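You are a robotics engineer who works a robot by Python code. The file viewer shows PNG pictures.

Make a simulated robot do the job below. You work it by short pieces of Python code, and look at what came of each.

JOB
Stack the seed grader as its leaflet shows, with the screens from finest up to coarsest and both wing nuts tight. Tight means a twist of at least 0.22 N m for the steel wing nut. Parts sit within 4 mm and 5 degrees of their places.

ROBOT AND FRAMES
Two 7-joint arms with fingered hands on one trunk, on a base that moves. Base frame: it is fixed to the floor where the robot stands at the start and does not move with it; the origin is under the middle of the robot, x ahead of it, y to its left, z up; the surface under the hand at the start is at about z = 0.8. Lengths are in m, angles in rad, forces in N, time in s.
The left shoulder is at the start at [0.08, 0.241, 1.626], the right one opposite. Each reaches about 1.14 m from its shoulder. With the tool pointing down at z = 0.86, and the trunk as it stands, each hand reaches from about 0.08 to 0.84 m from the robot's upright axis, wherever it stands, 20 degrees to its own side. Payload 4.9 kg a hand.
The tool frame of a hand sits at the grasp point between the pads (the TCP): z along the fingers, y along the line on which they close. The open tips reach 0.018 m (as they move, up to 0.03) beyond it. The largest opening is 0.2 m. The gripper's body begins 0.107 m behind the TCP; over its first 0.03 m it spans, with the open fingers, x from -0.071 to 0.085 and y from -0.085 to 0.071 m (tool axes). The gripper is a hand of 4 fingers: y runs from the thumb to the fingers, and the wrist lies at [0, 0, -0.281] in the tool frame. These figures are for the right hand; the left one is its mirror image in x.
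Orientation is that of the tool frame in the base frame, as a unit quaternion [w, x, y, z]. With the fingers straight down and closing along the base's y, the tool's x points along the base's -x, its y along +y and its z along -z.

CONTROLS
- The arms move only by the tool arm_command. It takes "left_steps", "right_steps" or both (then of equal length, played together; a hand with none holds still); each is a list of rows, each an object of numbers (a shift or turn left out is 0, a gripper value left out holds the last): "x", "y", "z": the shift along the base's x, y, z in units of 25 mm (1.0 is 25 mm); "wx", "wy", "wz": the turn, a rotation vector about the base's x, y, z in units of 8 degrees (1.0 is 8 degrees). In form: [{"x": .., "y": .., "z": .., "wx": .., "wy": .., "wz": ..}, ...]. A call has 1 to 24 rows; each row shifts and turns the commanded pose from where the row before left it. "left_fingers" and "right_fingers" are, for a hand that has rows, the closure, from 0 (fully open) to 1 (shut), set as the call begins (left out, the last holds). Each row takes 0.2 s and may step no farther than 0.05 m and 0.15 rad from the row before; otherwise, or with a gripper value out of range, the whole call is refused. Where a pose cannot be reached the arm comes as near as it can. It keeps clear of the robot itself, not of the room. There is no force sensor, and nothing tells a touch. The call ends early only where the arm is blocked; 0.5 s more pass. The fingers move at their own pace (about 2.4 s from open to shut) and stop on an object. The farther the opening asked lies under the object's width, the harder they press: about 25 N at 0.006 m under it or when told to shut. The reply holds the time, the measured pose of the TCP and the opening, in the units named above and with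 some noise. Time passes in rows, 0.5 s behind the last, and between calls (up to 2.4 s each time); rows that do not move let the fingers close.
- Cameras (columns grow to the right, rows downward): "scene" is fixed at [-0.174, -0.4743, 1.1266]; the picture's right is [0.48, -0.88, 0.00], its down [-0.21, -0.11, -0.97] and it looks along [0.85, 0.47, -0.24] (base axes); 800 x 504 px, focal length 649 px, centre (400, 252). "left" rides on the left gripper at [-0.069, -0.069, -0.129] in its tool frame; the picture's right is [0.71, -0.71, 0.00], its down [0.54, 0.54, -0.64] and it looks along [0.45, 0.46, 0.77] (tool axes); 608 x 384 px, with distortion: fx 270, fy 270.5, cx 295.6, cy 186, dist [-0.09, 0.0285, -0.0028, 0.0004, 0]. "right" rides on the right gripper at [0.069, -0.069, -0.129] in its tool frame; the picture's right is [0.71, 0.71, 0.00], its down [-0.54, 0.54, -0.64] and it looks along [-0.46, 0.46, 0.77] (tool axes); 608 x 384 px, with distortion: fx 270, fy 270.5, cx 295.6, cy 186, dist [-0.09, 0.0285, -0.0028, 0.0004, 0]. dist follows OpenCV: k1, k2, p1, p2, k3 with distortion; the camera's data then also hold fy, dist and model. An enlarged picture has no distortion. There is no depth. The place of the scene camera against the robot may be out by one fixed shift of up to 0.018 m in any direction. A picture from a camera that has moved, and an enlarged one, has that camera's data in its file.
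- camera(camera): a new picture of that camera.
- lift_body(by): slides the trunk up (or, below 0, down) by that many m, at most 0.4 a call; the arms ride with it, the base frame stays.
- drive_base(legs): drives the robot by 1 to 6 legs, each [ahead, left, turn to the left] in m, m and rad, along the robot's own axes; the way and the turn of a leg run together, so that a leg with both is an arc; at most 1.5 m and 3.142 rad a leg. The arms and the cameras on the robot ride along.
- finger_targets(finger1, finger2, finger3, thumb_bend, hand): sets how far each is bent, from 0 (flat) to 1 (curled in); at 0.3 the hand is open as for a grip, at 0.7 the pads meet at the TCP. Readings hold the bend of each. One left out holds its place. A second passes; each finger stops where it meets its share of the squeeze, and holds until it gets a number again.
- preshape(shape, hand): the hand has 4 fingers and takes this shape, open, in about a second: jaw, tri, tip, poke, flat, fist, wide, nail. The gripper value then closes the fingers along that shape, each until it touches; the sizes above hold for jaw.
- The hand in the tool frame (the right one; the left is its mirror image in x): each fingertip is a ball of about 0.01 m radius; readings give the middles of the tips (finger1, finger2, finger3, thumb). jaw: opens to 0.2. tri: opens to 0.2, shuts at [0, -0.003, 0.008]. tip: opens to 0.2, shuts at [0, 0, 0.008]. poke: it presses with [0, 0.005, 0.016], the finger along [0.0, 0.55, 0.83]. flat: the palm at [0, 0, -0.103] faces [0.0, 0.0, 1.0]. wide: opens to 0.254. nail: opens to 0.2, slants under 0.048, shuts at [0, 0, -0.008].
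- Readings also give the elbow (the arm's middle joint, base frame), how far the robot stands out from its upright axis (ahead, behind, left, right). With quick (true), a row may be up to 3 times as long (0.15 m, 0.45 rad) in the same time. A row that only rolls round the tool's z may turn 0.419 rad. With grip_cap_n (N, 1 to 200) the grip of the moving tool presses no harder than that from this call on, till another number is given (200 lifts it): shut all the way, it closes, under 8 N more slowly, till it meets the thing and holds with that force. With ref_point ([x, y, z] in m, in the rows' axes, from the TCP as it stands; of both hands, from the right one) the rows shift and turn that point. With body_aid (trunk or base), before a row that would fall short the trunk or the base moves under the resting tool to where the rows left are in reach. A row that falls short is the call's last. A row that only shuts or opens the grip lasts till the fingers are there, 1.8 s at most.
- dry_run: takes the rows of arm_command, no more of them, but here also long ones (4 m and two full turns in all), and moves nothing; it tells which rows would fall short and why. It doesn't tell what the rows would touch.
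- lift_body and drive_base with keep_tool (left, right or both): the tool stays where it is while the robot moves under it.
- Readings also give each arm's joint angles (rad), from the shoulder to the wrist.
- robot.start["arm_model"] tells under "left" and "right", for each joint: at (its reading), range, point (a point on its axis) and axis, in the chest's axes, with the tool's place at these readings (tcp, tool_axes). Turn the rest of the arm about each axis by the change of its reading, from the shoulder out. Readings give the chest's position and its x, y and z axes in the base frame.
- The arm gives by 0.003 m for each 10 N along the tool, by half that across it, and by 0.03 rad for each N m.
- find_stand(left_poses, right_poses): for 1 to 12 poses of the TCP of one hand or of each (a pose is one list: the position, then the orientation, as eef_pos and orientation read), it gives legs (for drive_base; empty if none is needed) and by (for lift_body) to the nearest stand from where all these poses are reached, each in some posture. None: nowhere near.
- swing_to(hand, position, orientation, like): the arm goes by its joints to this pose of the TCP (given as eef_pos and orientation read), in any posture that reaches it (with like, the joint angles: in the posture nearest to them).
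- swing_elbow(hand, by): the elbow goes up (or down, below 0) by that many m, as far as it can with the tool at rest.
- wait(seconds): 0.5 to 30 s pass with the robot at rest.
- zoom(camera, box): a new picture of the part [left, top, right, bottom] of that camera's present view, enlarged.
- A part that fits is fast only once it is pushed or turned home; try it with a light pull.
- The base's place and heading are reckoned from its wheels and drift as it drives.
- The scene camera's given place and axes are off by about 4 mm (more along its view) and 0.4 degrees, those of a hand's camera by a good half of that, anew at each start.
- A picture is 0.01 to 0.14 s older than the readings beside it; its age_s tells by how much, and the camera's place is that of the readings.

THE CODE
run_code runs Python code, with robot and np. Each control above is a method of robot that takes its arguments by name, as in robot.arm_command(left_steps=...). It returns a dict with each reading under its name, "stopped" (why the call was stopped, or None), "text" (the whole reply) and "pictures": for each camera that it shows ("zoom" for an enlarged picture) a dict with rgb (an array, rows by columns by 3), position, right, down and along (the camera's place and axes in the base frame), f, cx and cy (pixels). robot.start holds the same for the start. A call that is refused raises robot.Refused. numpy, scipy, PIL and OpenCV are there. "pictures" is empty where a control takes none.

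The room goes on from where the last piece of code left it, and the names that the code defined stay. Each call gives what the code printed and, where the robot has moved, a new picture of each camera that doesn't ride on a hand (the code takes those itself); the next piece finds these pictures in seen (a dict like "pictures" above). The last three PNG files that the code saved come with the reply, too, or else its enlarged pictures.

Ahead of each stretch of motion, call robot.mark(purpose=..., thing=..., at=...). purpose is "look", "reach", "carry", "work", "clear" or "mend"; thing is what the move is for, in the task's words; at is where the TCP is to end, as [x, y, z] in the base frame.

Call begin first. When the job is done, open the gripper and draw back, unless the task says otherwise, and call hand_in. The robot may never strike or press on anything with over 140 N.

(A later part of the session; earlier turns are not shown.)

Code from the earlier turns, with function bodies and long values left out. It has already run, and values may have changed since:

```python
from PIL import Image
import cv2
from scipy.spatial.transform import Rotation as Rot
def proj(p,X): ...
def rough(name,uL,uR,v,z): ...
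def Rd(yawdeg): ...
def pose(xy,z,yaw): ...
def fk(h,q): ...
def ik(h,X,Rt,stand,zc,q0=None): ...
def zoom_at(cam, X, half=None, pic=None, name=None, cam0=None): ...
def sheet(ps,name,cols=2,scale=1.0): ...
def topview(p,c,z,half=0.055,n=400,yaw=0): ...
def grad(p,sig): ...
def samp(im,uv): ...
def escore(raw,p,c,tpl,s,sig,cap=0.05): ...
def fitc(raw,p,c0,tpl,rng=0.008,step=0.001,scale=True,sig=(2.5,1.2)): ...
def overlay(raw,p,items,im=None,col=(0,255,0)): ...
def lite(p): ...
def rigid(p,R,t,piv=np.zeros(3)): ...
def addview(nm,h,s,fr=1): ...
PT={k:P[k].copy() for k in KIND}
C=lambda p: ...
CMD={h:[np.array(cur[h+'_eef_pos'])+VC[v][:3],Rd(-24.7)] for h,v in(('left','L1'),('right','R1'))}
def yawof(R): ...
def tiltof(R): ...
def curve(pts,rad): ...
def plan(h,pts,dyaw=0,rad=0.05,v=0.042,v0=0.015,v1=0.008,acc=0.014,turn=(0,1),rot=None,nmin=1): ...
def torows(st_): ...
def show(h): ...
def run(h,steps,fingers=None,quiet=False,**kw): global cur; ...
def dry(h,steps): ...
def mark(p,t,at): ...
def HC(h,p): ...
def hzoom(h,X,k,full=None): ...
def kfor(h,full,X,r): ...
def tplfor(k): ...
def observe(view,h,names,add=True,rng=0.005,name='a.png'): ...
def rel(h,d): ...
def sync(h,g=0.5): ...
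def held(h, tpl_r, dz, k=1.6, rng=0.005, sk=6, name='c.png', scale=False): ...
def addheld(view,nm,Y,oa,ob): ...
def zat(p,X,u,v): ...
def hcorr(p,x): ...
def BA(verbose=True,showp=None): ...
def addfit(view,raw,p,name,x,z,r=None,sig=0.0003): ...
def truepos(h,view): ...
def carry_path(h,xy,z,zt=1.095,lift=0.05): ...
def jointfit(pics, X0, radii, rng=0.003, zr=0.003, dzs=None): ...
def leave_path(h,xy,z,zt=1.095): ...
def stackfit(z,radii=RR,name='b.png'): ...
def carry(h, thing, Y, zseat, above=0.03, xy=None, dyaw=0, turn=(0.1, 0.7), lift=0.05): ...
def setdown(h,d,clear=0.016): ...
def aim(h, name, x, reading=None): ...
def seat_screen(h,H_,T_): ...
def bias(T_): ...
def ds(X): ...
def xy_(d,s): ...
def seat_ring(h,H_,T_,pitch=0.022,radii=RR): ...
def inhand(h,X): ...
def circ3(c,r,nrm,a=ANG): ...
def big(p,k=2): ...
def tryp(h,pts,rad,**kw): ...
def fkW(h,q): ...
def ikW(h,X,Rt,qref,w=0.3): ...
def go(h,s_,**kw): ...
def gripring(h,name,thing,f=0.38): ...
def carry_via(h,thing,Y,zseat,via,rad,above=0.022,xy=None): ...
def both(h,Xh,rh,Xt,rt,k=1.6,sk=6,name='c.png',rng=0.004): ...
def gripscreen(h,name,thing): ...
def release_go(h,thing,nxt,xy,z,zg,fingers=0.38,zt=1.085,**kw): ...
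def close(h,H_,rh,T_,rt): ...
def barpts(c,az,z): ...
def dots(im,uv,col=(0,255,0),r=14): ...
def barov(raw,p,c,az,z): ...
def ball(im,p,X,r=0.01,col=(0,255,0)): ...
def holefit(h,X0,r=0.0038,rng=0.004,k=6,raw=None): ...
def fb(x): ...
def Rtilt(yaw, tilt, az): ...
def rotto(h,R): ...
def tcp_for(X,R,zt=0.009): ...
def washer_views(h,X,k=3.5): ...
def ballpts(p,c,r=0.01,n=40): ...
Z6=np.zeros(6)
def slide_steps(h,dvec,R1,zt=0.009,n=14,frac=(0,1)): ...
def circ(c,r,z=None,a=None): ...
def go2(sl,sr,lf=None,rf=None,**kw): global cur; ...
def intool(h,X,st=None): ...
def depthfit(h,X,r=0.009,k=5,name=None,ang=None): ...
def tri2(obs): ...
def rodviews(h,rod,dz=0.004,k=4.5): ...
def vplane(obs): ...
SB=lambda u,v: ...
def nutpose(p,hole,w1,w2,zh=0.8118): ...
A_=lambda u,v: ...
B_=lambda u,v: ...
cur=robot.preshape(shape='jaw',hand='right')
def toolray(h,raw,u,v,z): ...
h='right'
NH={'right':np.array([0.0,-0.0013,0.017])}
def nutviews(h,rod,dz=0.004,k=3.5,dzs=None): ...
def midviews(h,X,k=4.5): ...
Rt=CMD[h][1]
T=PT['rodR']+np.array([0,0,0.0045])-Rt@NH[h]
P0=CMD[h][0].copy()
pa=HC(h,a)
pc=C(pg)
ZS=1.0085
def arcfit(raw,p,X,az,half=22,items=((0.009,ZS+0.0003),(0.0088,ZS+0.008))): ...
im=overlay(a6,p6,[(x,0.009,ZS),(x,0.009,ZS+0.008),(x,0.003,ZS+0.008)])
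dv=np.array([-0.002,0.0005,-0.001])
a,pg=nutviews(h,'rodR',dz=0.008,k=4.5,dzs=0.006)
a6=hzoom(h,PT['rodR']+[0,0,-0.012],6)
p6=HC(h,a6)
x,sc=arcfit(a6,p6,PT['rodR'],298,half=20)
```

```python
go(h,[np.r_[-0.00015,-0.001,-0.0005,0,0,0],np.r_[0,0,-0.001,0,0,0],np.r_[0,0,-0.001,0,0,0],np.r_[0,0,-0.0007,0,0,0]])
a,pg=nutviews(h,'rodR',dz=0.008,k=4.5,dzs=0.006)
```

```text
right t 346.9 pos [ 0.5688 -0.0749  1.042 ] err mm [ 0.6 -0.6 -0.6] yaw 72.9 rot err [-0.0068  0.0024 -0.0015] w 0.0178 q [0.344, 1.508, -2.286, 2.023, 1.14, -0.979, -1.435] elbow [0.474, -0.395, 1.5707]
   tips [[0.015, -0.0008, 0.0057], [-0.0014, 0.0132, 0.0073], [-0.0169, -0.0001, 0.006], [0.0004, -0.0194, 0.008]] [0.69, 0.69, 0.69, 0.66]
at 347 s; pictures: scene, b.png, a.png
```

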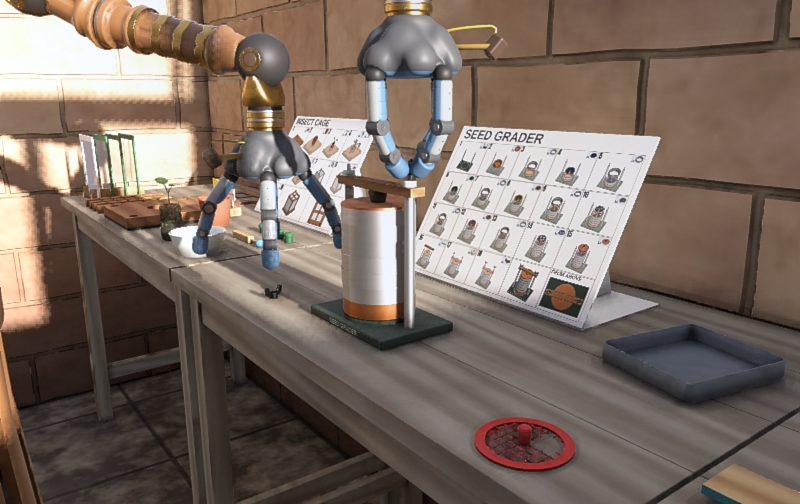

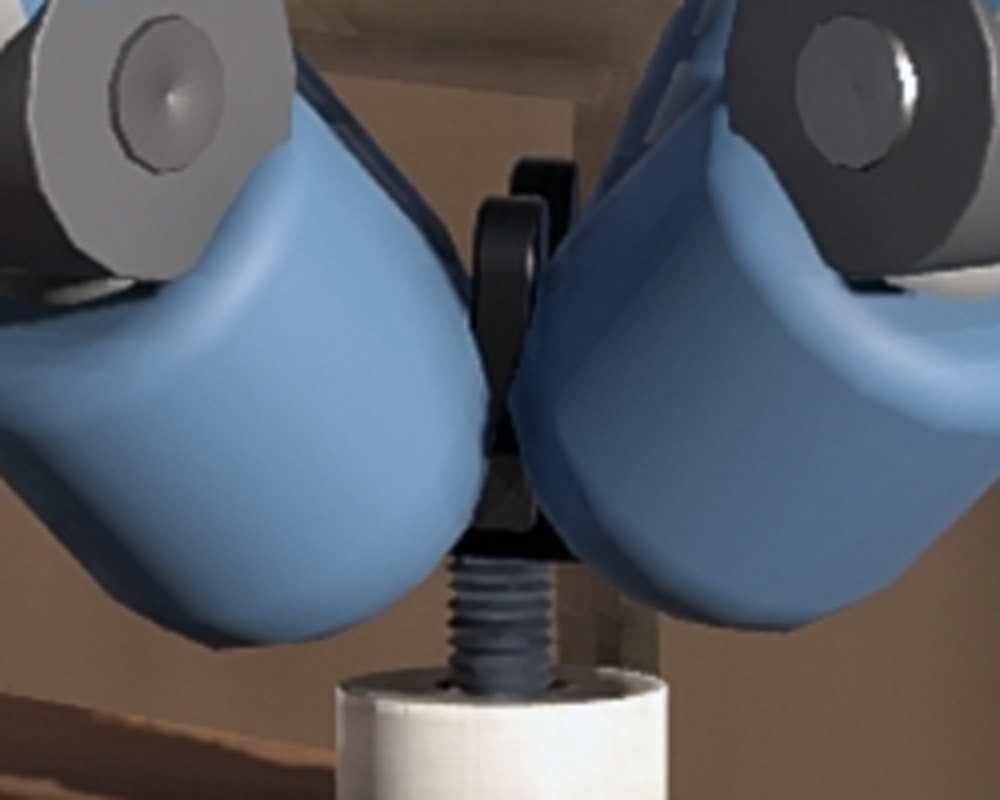

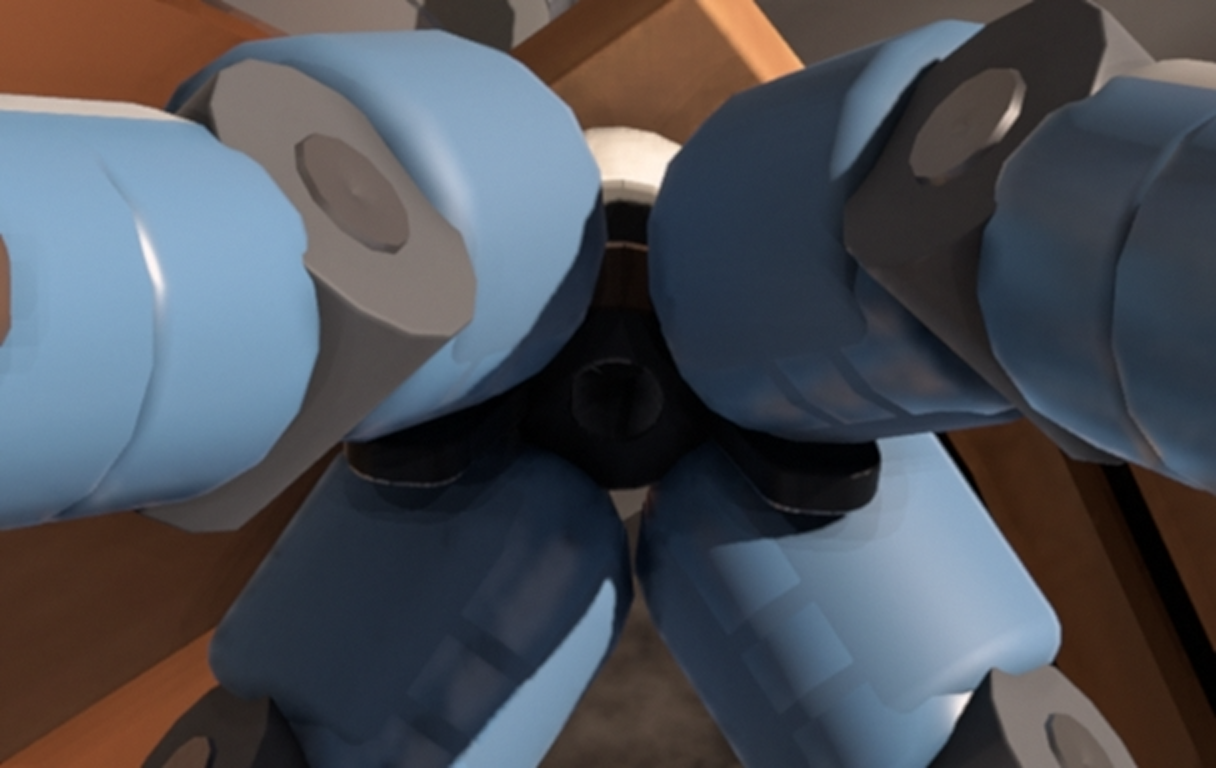

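```python
def turnsteps(h,deg,dz=0.0,off=None,step=0.145,dzfrac=1.0,dxy=(0,0)):
    # turn about the vertical through the nut (off = its place in the tool frame)
    off=np.zeros(3) if off is None else np.r_[off[:2],0]
    n=int(np.ceil(abs(np.radians(deg))/step));R0=CMD[h][1];out=[];prev=np.zeros(3)
    for i in range(1,n+1):
        f=i/n;Rz=Rot.from_euler('z',deg*f,degrees=True).as_matrix()
        P=R0@off-Rz@R0@off+np.r_[dxy[0],dxy[1],dz]*min(1,f/dzfrac)
        out.append(np.r_[P-prev,0,0,np.radians(deg)/n]);prev=P
    return out
NH[h][:2]=[0.0002,-0.0018]
mark('work','wing nut',rel(h,[0,0,-0.003]))
go(h,turnsteps(h,-90,dz=-0.002,off=NH[h],dzfrac=0.4,dxy=(-0.0002,0.0004)))
a,pg=nutviews(h,'rodR',dz=0.005,k=4.5,dzs=0.006)
```

```text
right t 349.5 pos [ 0.5701 -0.0745  1.0386] err mm [-0.3 -1.5 -2. ] yaw -16.7 rot err [0.0048 0.0053 0.0056] w 0.0177 q [0.531, 1.239, -2.093, 2.009, 1.031, -1.276, -0.061] elbow [0.4024, -0.4261, 1.4576]
   tips [[0.0161, -0.0026, 0.0075], [-0.0006, 0.0142, 0.0079], [-0.0162, -0.0004, 0.007], [-0.0005, -0.0177, 0.0072]] [0.68, 0.69, 0.68, 0.66]
at 349 s; pictures: scene, b.png, a.png
```

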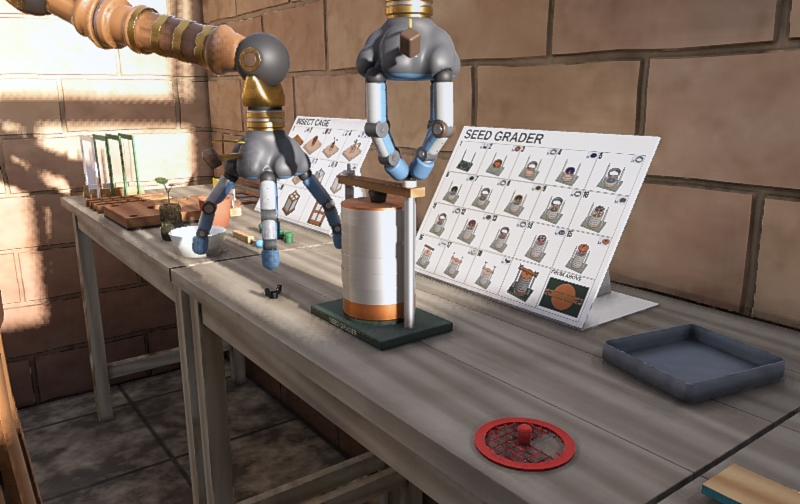

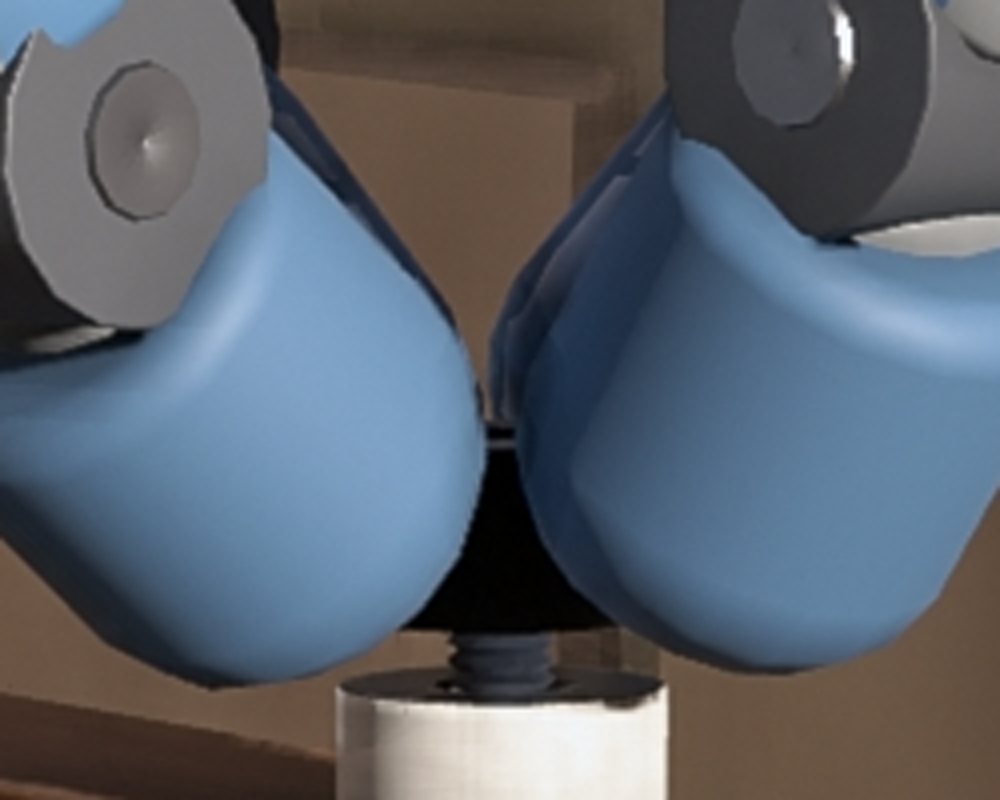

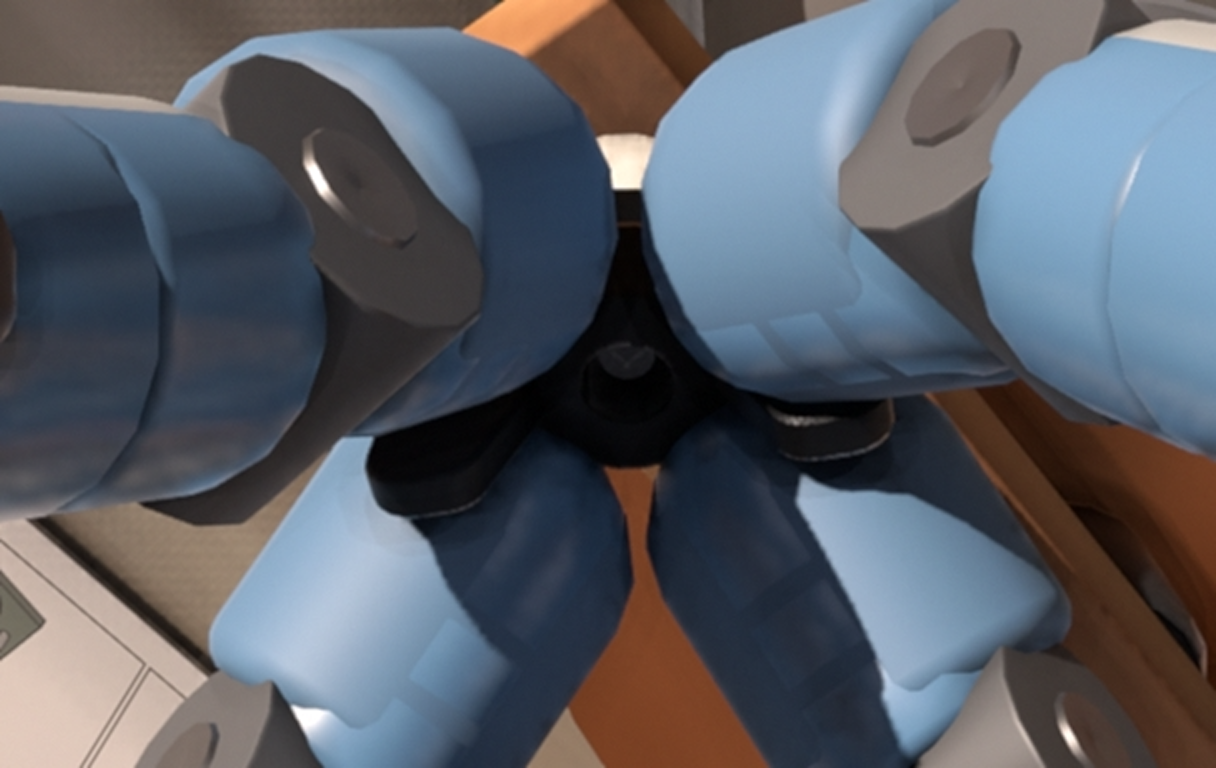

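```python
pgs={};pgs['q1']=pg
NH[h][:2]=[0.0,-0.0015]
go(h,turnsteps(h,-180,dz=-0.0005,off=NH[h]),grip_cap_n=6)
a,pg=nutviews(h,'rodR',dz=0.005,k=4.5,dzs=0.006);pgs['q3']=pg
```

```text
right t 354.3 pos [ 0.57   -0.076   1.0401] err mm [ 0.5 -0.2  0. ] yaw 162.9 rot err [-0.0017  0.0023 -0.0024] w 0.0175 q [0.876, 0.494, -1.733, 2.012, 0.513, -1.881, 2.489] elbow [0.2248, -0.2942, 1.2279]
   tips [[0.0151, -0.0022, 0.0056], [0.0007, 0.0126, 0.007], [-0.0159, -0.0002, 0.0062], [-0.0002, -0.0167, 0.0071]] [0.69, 0.69, 0.69, 0.66]
at 354 s; pictures: scene, b.png, a.png
```

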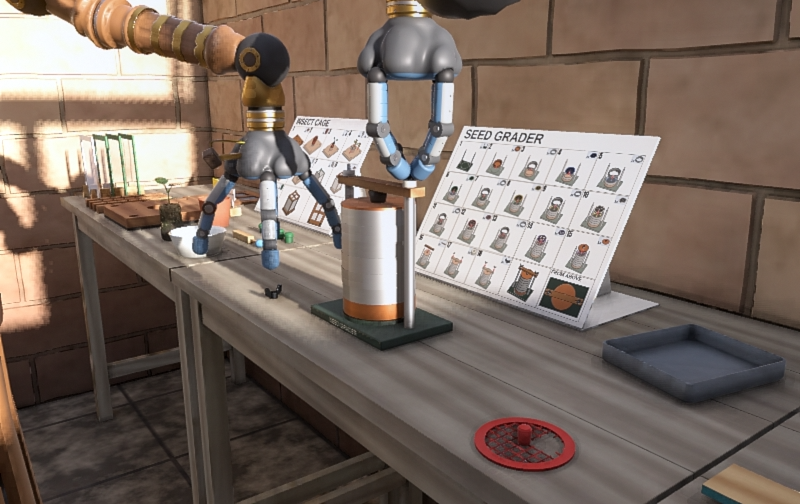

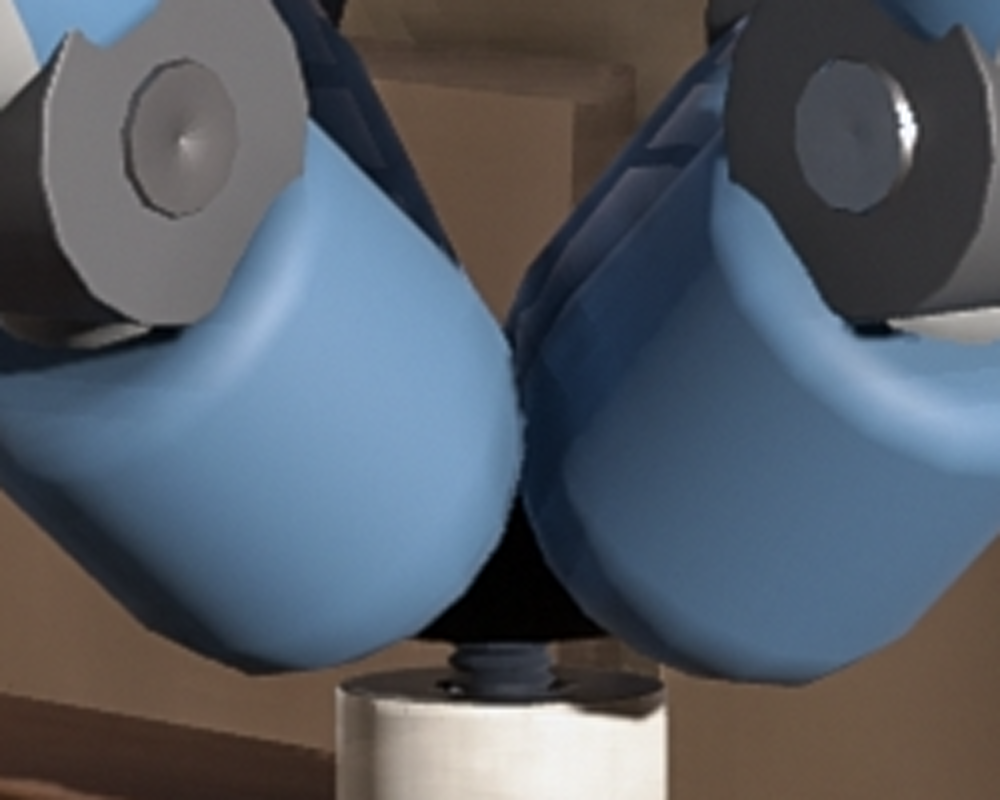

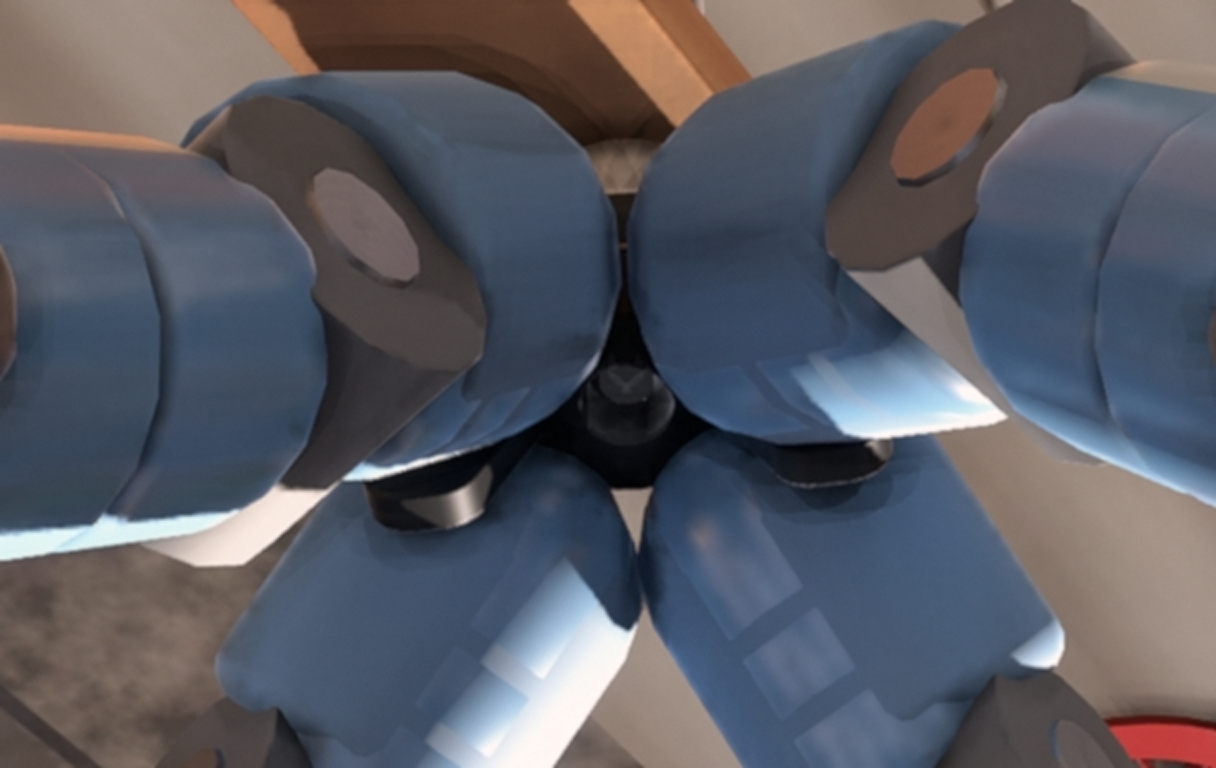

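```python
print(cur["right joints allow a turn about the tool's z of"])
print(np.round(toolray(h,a,627/2,405/2,cur[h+'_eef_pos'][2]-1.0297)*1000,1))
def rolls(deg,step=0.41,ease=True):
    n=int(np.ceil(abs(np.radians(deg))/step));w=np.ones(n)
    if ease and n>3:
        n+=1;w=np.ones(n);w[0]=w[-1]=0.5
    w=w/w.sum();return [np.r_[0,0,0,0,0,np.radians(deg)*k] for k in w]
for dg in (270,300,330,360):
    print(dg,robot.dry_run(right_steps=torows(rolls(dg)))['text'].split('\n')[0][:200])
print(-25,robot.dry_run(right_steps=torows(rolls(-25)))['text'].split('\n')[0][:200])
print(-45,robot.dry_run(right_steps=torows(rolls(-45)))['text'].split('\n')[0][:200])
print(CMD[h][1])
```

```text
[1.047, -6.283]
[-0.   1.1 10.4]
270 every row is in reach
300 every row is in reach
330 every row is in reach
360 every row is in reach
-25 every row is in reach
-45 every row is in reach
[[ 0.9563 -0.2924  0.    ]
 [-0.2924 -0.9563  0.    ]
 [ 0.      0.     -1.    ]]
at 354 s; pictures: scene
```

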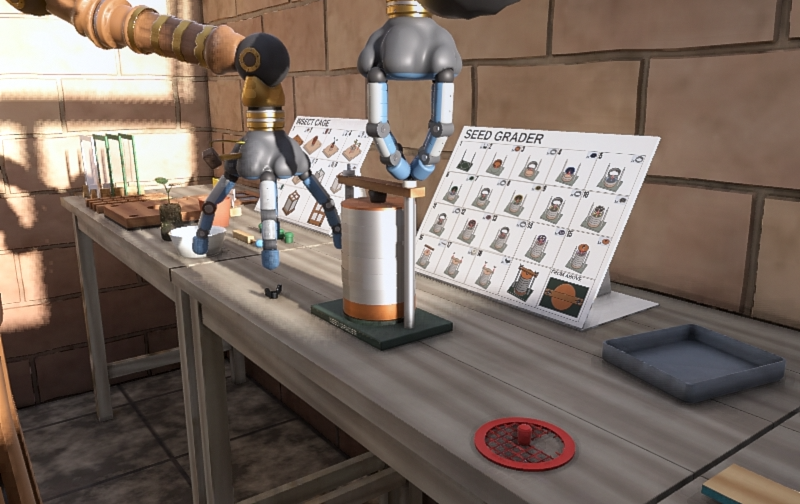

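```python
def stroke(deg,step=0.40,shift=(0,0,0)):
    # a pure roll with a gentle first and last row; these two carry any small shift
    a=np.radians(deg);sg=np.sign(a);e=min(0.14,abs(a)/2);rest=abs(a)-2*e;n=int(np.ceil(rest/step-1e-9))
    sh=np.array(shift,float)/2
    return [np.r_[sh,0,0,sg*e]]+[np.r_[0,0,0,0,0,sg*rest/n] for _ in range(n)]+[np.r_[sh,0,0,sg*e]]
base0=zoom_at('scene',np.r_[xy_(0.49,0.148)[:2],0.808],half=6)
mark('work','wing nut',rel(h,[0,0,-0.005]))
run(h,[Z6],fingers=0.75,grip_cap_n=200)
a0,pg0=nutviews(h,'rodR',dz=0.003,k=3,dzs=0.0)
Image.fromarray(big(a0)).save('c.png')
go(h,stroke(360,shift=(0,0,-0.005)))
a,pg=nutviews(h,'rodR',dz=0.003,k=3,dzs=0.0)
```

```text
right t 355.8 pos [ 0.5707 -0.0761  1.0379] err mm [ 1.2 -0.3 -2.2] yaw 163.2 rot err [-0.002   0.0003  0.0036] w 0.049 q [0.873, 0.496, -1.733, 2.009, 0.511, -1.88, 2.485] elbow [0.2268, -0.2953, 1.2308]
   tips [[0.0343, -0.0005, 0.0084], [-0.0005, 0.035, 0.0077], [-0.0338, 0.0004, 0.0077], [-0.0002, -0.0349, 0.0076]] [0.6, 0.6, 0.6, 0.6]
right t 359.8 pos [ 0.57   -0.0757  1.0343] err mm [ 0.5  0.1 -0.8] yaw 163.6 rot err [-0.0043 -0.0014  0.0098] w 0.0494 q [0.12, 1.698, -2.519, 2.011, 1.183, -0.675, -2.838] elbow [0.529, -0.3177, 1.6482]
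   tips [[0.0349, 0.0004, 0.0079], [-0.0005, 0.035, 0.0077], [-0.0349, -0.0003, 0.0083], [-0.0002, -0.0349, 0.0076]] [0.6, 0.6, 0.6, 0.6]
at 360 s; pictures: scene, c.png, b.png, a.png
```

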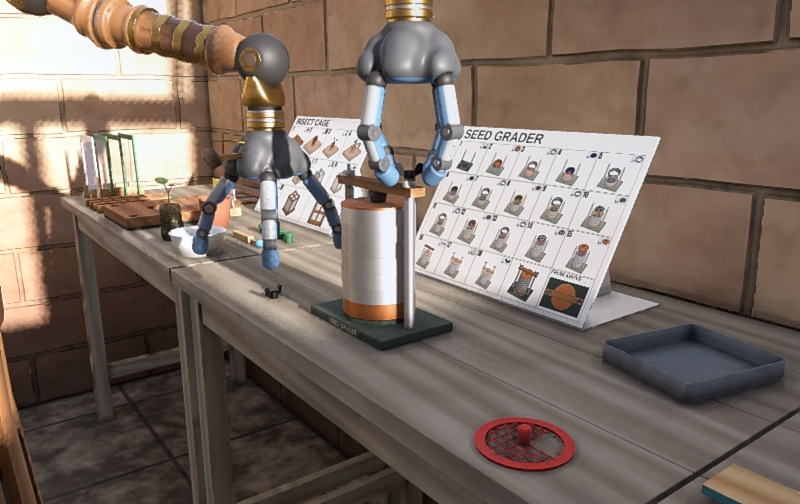

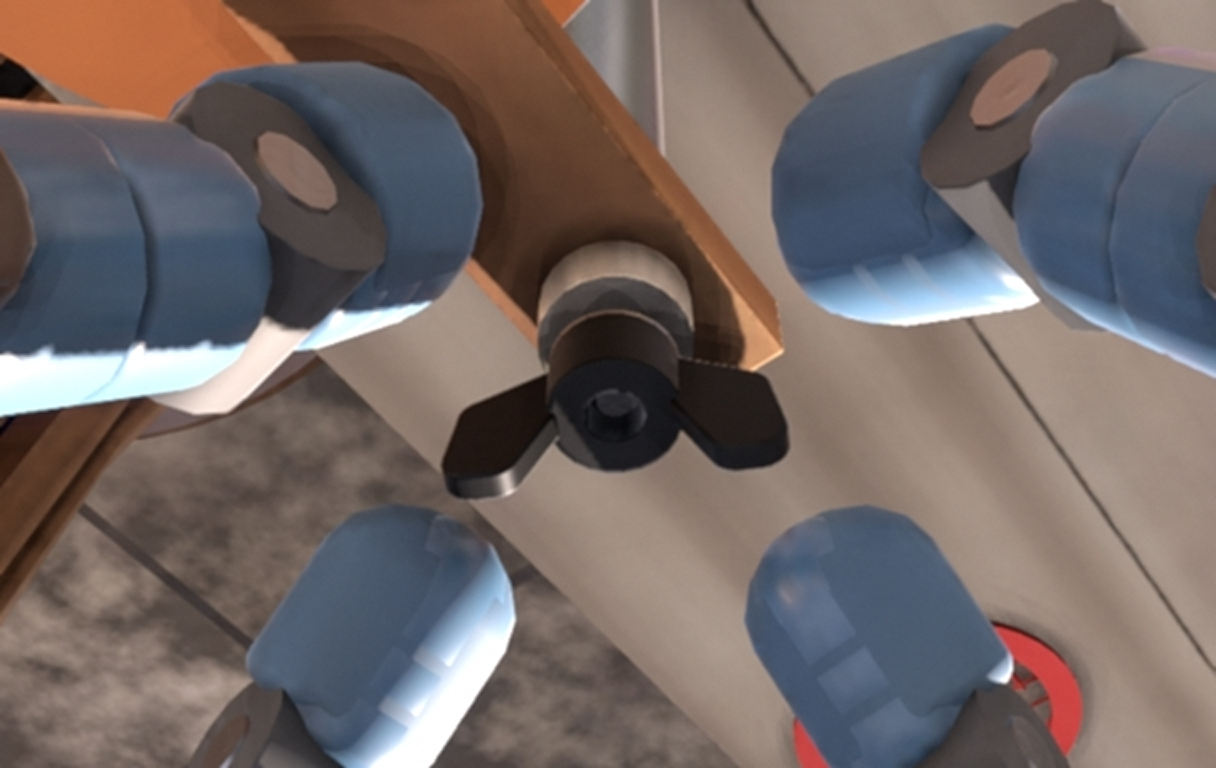

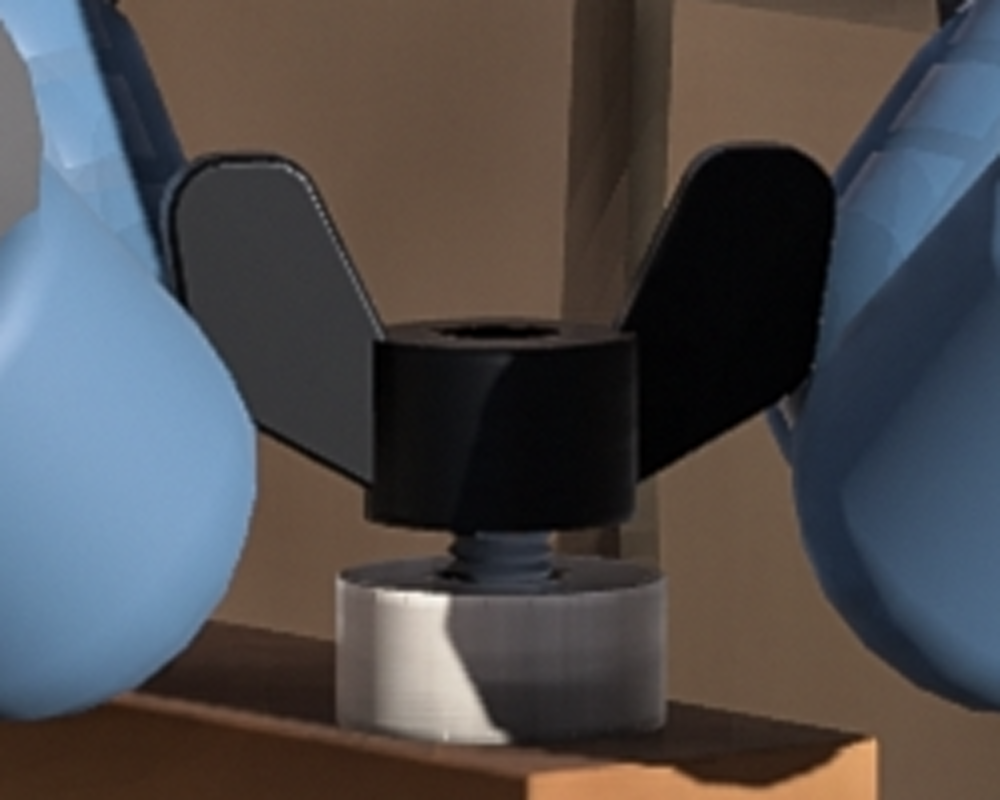

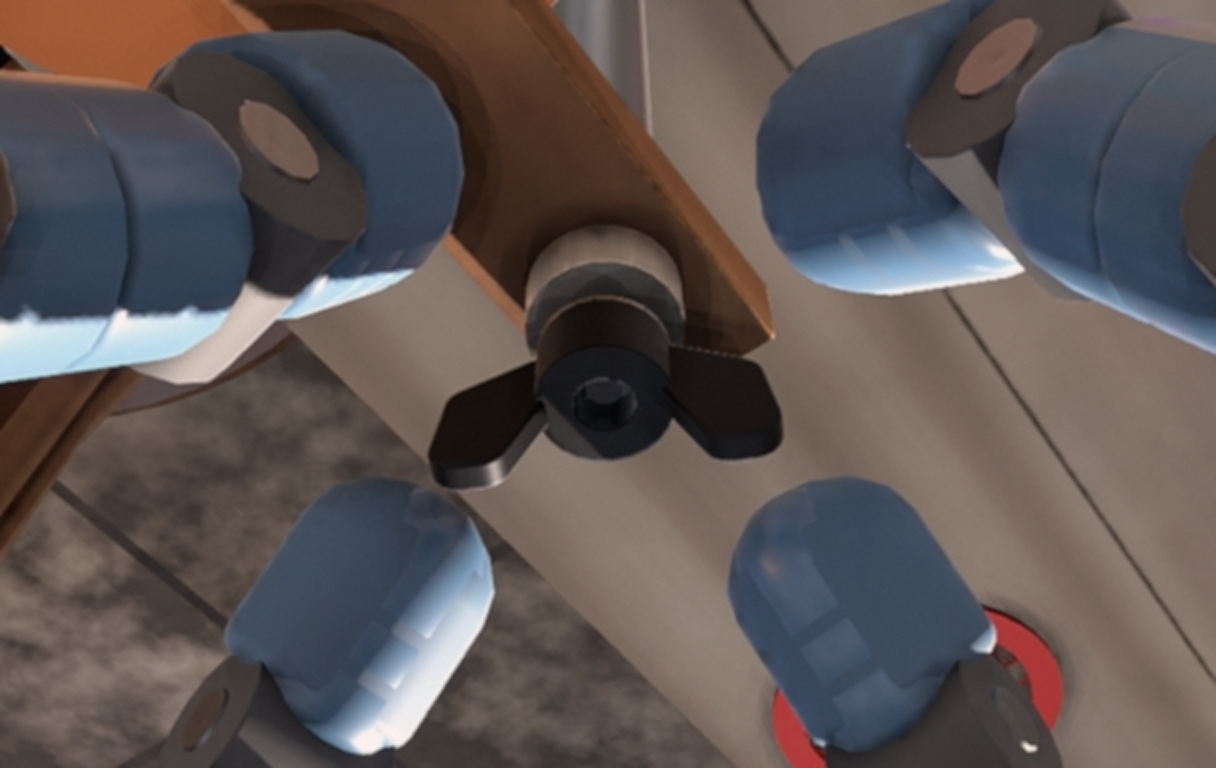

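```python
run(h,[Z6],fingers=1.0,grip_cap_n=8)
go(h,stroke(-360,step=0.34))
a,pg=nutviews(h,'rodR',dz=0.003,k=4.5,dzs=0.0)
base1=zoom_at('scene',np.r_[xy_(0.49,0.148)[:2],0.808],half=6)
def shiftof(p0,p1,box):
    l,t,r,b=box;g=lambda p:cv2.cvtColor(np.asarray(p['rgb']).astype(np.uint8),cv2.COLOR_RGB2GRAY)[t:b,l:r].astype(np.float32)
    w=cv2.createHanningWindow((r-l,b-t),cv2.CV_32F);return cv2.phaseCorrelate(cv2.GaussianBlur(g(p0),(0,0),1),cv2.GaussianBlur(g(p1),(0,0),1),w)
print('base shift px',shiftof(base0,base1,(60,60,460,300)))
```

```text
right t 361.5 pos [ 0.5692 -0.076   1.0349] err mm [-0.3 -0.2 -0.2] yaw 163.2 rot err [-0.0043 -0.0014  0.0036] w 0.0111 q [0.12, 1.696, -2.519, 2.011, 1.185, -0.677, -2.834] elbow [0.529, -0.3207, 1.6473]
   tips [[0.0181, -0.0008, 0.0083], [0.0004, 0.0147, 0.0085], [-0.0157, 0.0004, 0.0088], [-0.0004, -0.017, 0.0089]] [0.66, 0.68, 0.67, 0.67]
right t 366.0 pos [ 0.57  -0.076  1.034] err mm [ 0.5 -0.2 -1.1] yaw 162.9 rot err [-0.      0.     -0.0024] w 0.0102 q [0.902, 0.443, -1.724, 2.005, 0.463, -1.895, 2.436] elbow [0.2173, -0.2789, 1.2189]
   tips [[0.0163, -0.0008, 0.008], [-0.0015, 0.0136, 0.0087], [-0.0146, -0.0004, 0.0069], [-0.0007, -0.0146, 0.0075]] [0.68, 0.68, 0.69, 0.68]
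base shift px ((0.07170637841596772, 0.038342925756410295), 1.0493635533650716)
at 366 s; pictures: scene, b.png, a.png
```

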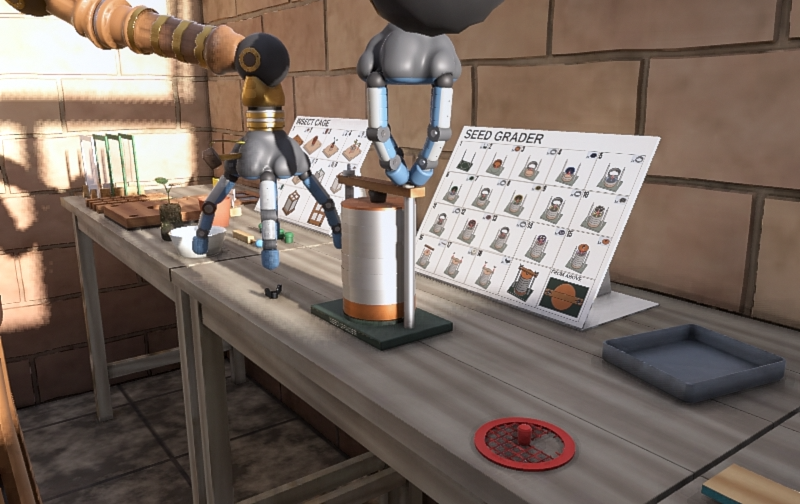

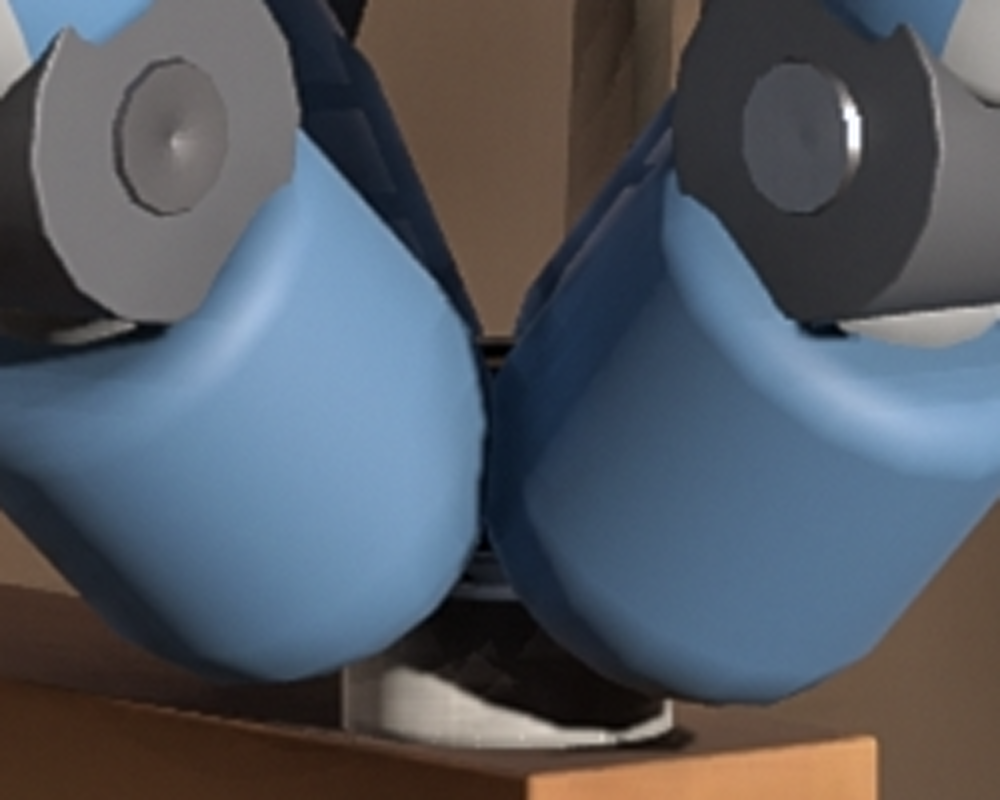

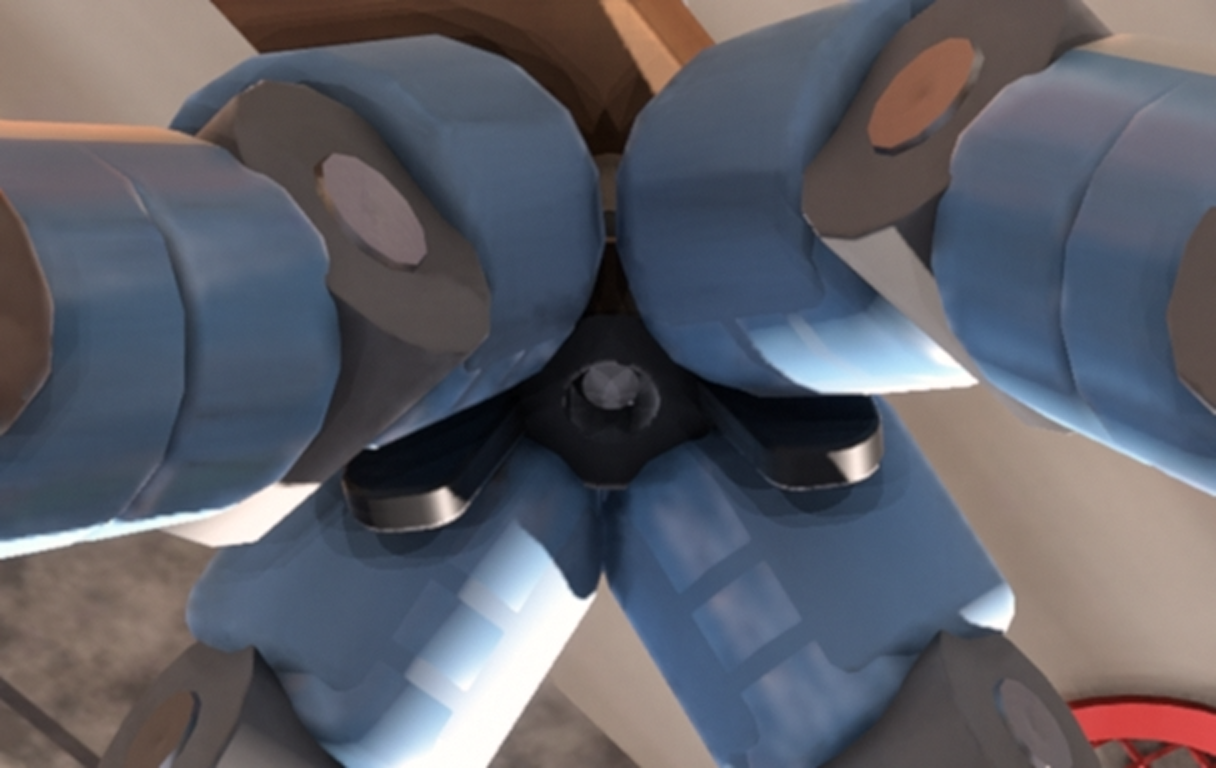

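```python
def gapview(rod):
    pg=zoom_at('scene',PT[rod],half=6);return big(np.asarray(pg['rgb'])[172:352,300:500],4)
def cycle(h,rod,back,fwd,shift=(0,0,0),cap=8,views=None):
    run(h,[Z6],fingers=0.76,grip_cap_n=200,quiet=True)
    if views is not None: views.append(gapview(rod))
    go(h,stroke(back,shift=shift),quiet=True)
    run(h,[Z6],fingers=1.0,grip_cap_n=cap,quiet=True)
    if fwd: go(h,stroke(-fwd,step=0.34))
V=[]
mark('work','wing nut',rel(h,[0,0,0.001]))
cycle(h,'rodR',270,270,shift=(0,0,0.001),views=V)
a=hzoom(h,PT['rodR']+[0,0,0.003],4.5);Image.fromarray(big(a)).save('a.png')
run(h,[Z6],fingers=0.76,grip_cap_n=200,quiet=True);V.append(gapview('rodR'))
sheet(V,'b.png',cols=2)
```

```text
right t 376.0 pos [ 0.5715 -0.0753  1.0354] err mm [ 2.   0.5 -0.7] yaw 162.6 rot err [ 0.004  -0.0006 -0.0063] w 0.0111 q [0.902, 0.45, -1.728, 2.007, 0.471, -1.888, 2.449] elbow [0.2187, -0.2794, 1.2205]
   tips [[0.0142, 0.0008, 0.0092], [-0.0004, 0.0142, 0.0069], [-0.0151, -0.0012, 0.0075], [0.0, -0.0158, 0.0082]] [0.68, 0.69, 0.68, 0.67]
at 378 s; pictures: scene, a.png, b.png
```

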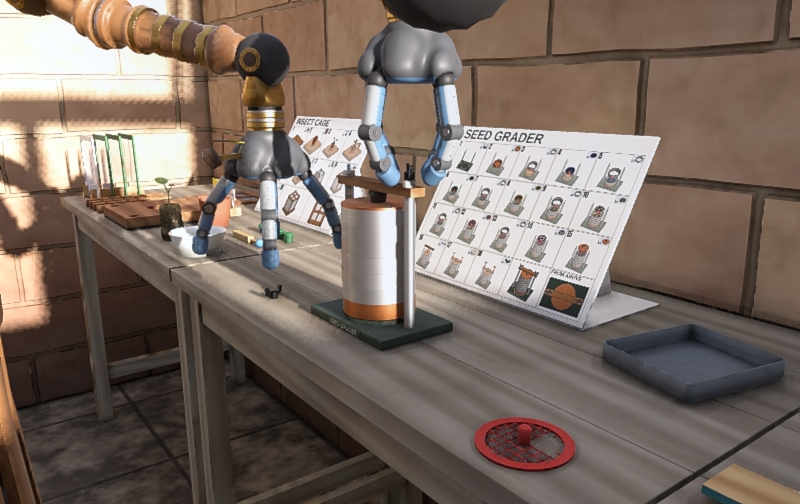

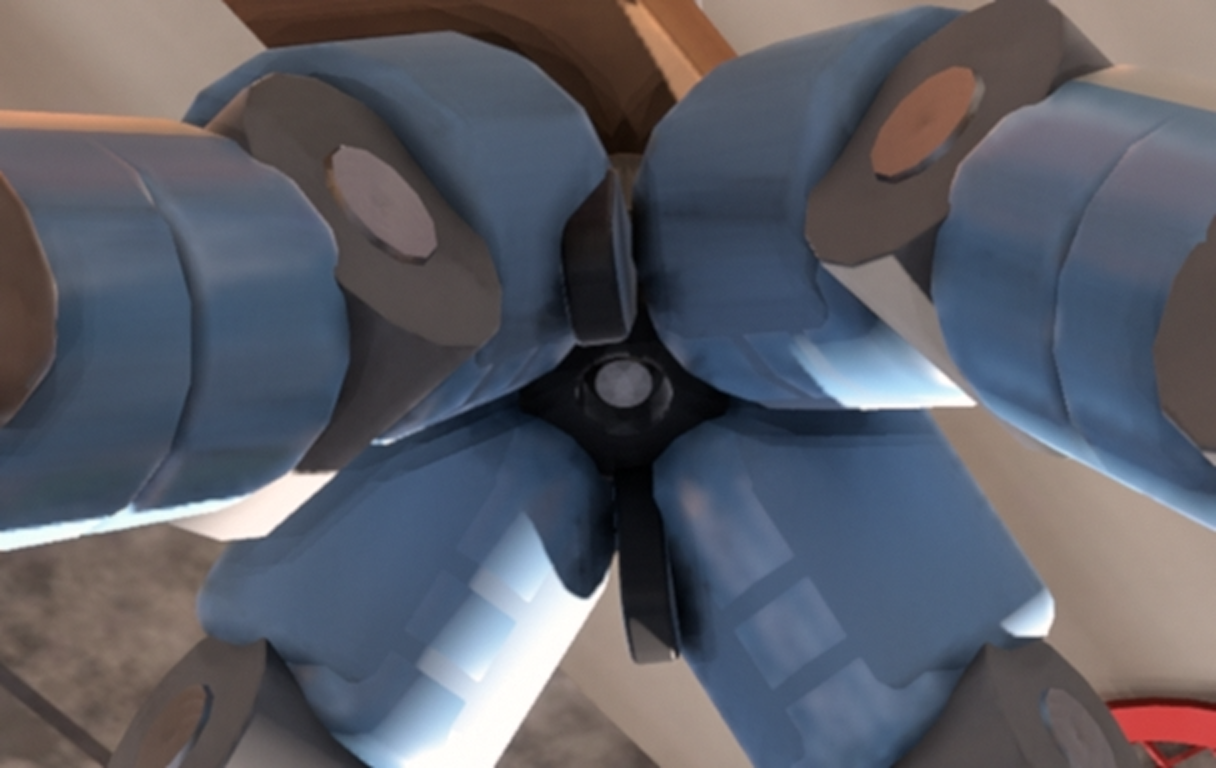

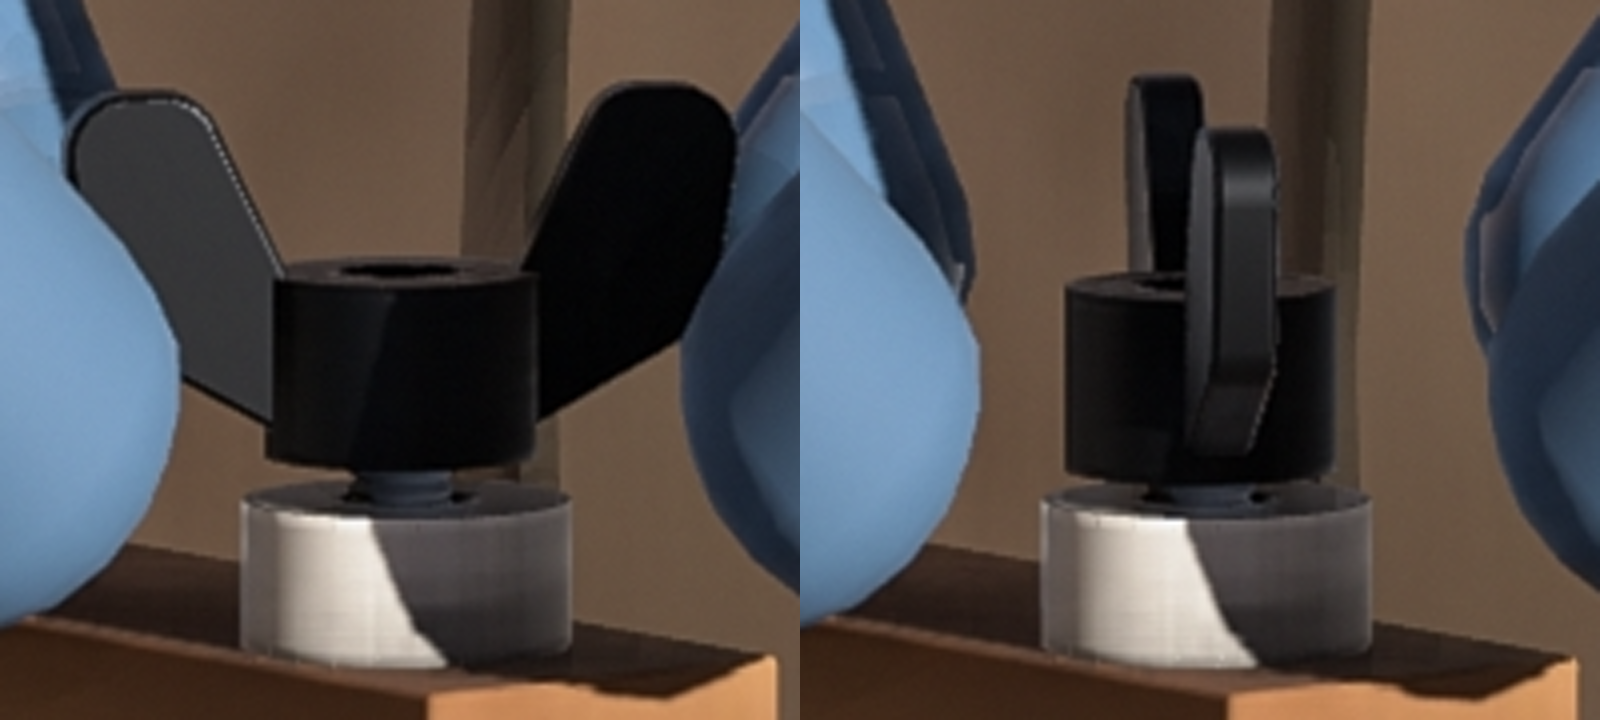

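```python
go(h,stroke(270),quiet=True)
run(h,[Z6],fingers=1.0,grip_cap_n=8,quiet=True)
go(h,stroke(-270,step=0.34))
a=hzoom(h,PT['rodR']+[0,0,0.003],4.5);Image.fromarray(big(a)).save('a.png')
run(h,[Z6],fingers=0.76,grip_cap_n=200,quiet=True);V=[V[-1],gapview('rodR')]
sheet(V,'b.png',cols=2)
full=robot.camera(camera=h)['pictures'][h];Image.fromarray(big(full)).save('c.png')
```

```text
right t 386.4 pos [ 0.5713 -0.0759  1.0354] err mm [ 1.8 -0.1 -0.7] yaw 162.5 rot err [ 0.0023  0.0017 -0.0086] w 0.0097 q [0.892, 0.464, -1.728, 2.004, 0.485, -1.883, 2.461] elbow [0.2206, -0.2833, 1.2244]
   tips [[0.0141, -0.0012, 0.0075], [-0.0011, 0.0142, 0.0081], [-0.0157, 0.0001, 0.0091], [0.0004, -0.0152, 0.0085]] [0.68, 0.68, 0.67, 0.68]
at 388 s; pictures: scene, a.png, b.png, c.png
```

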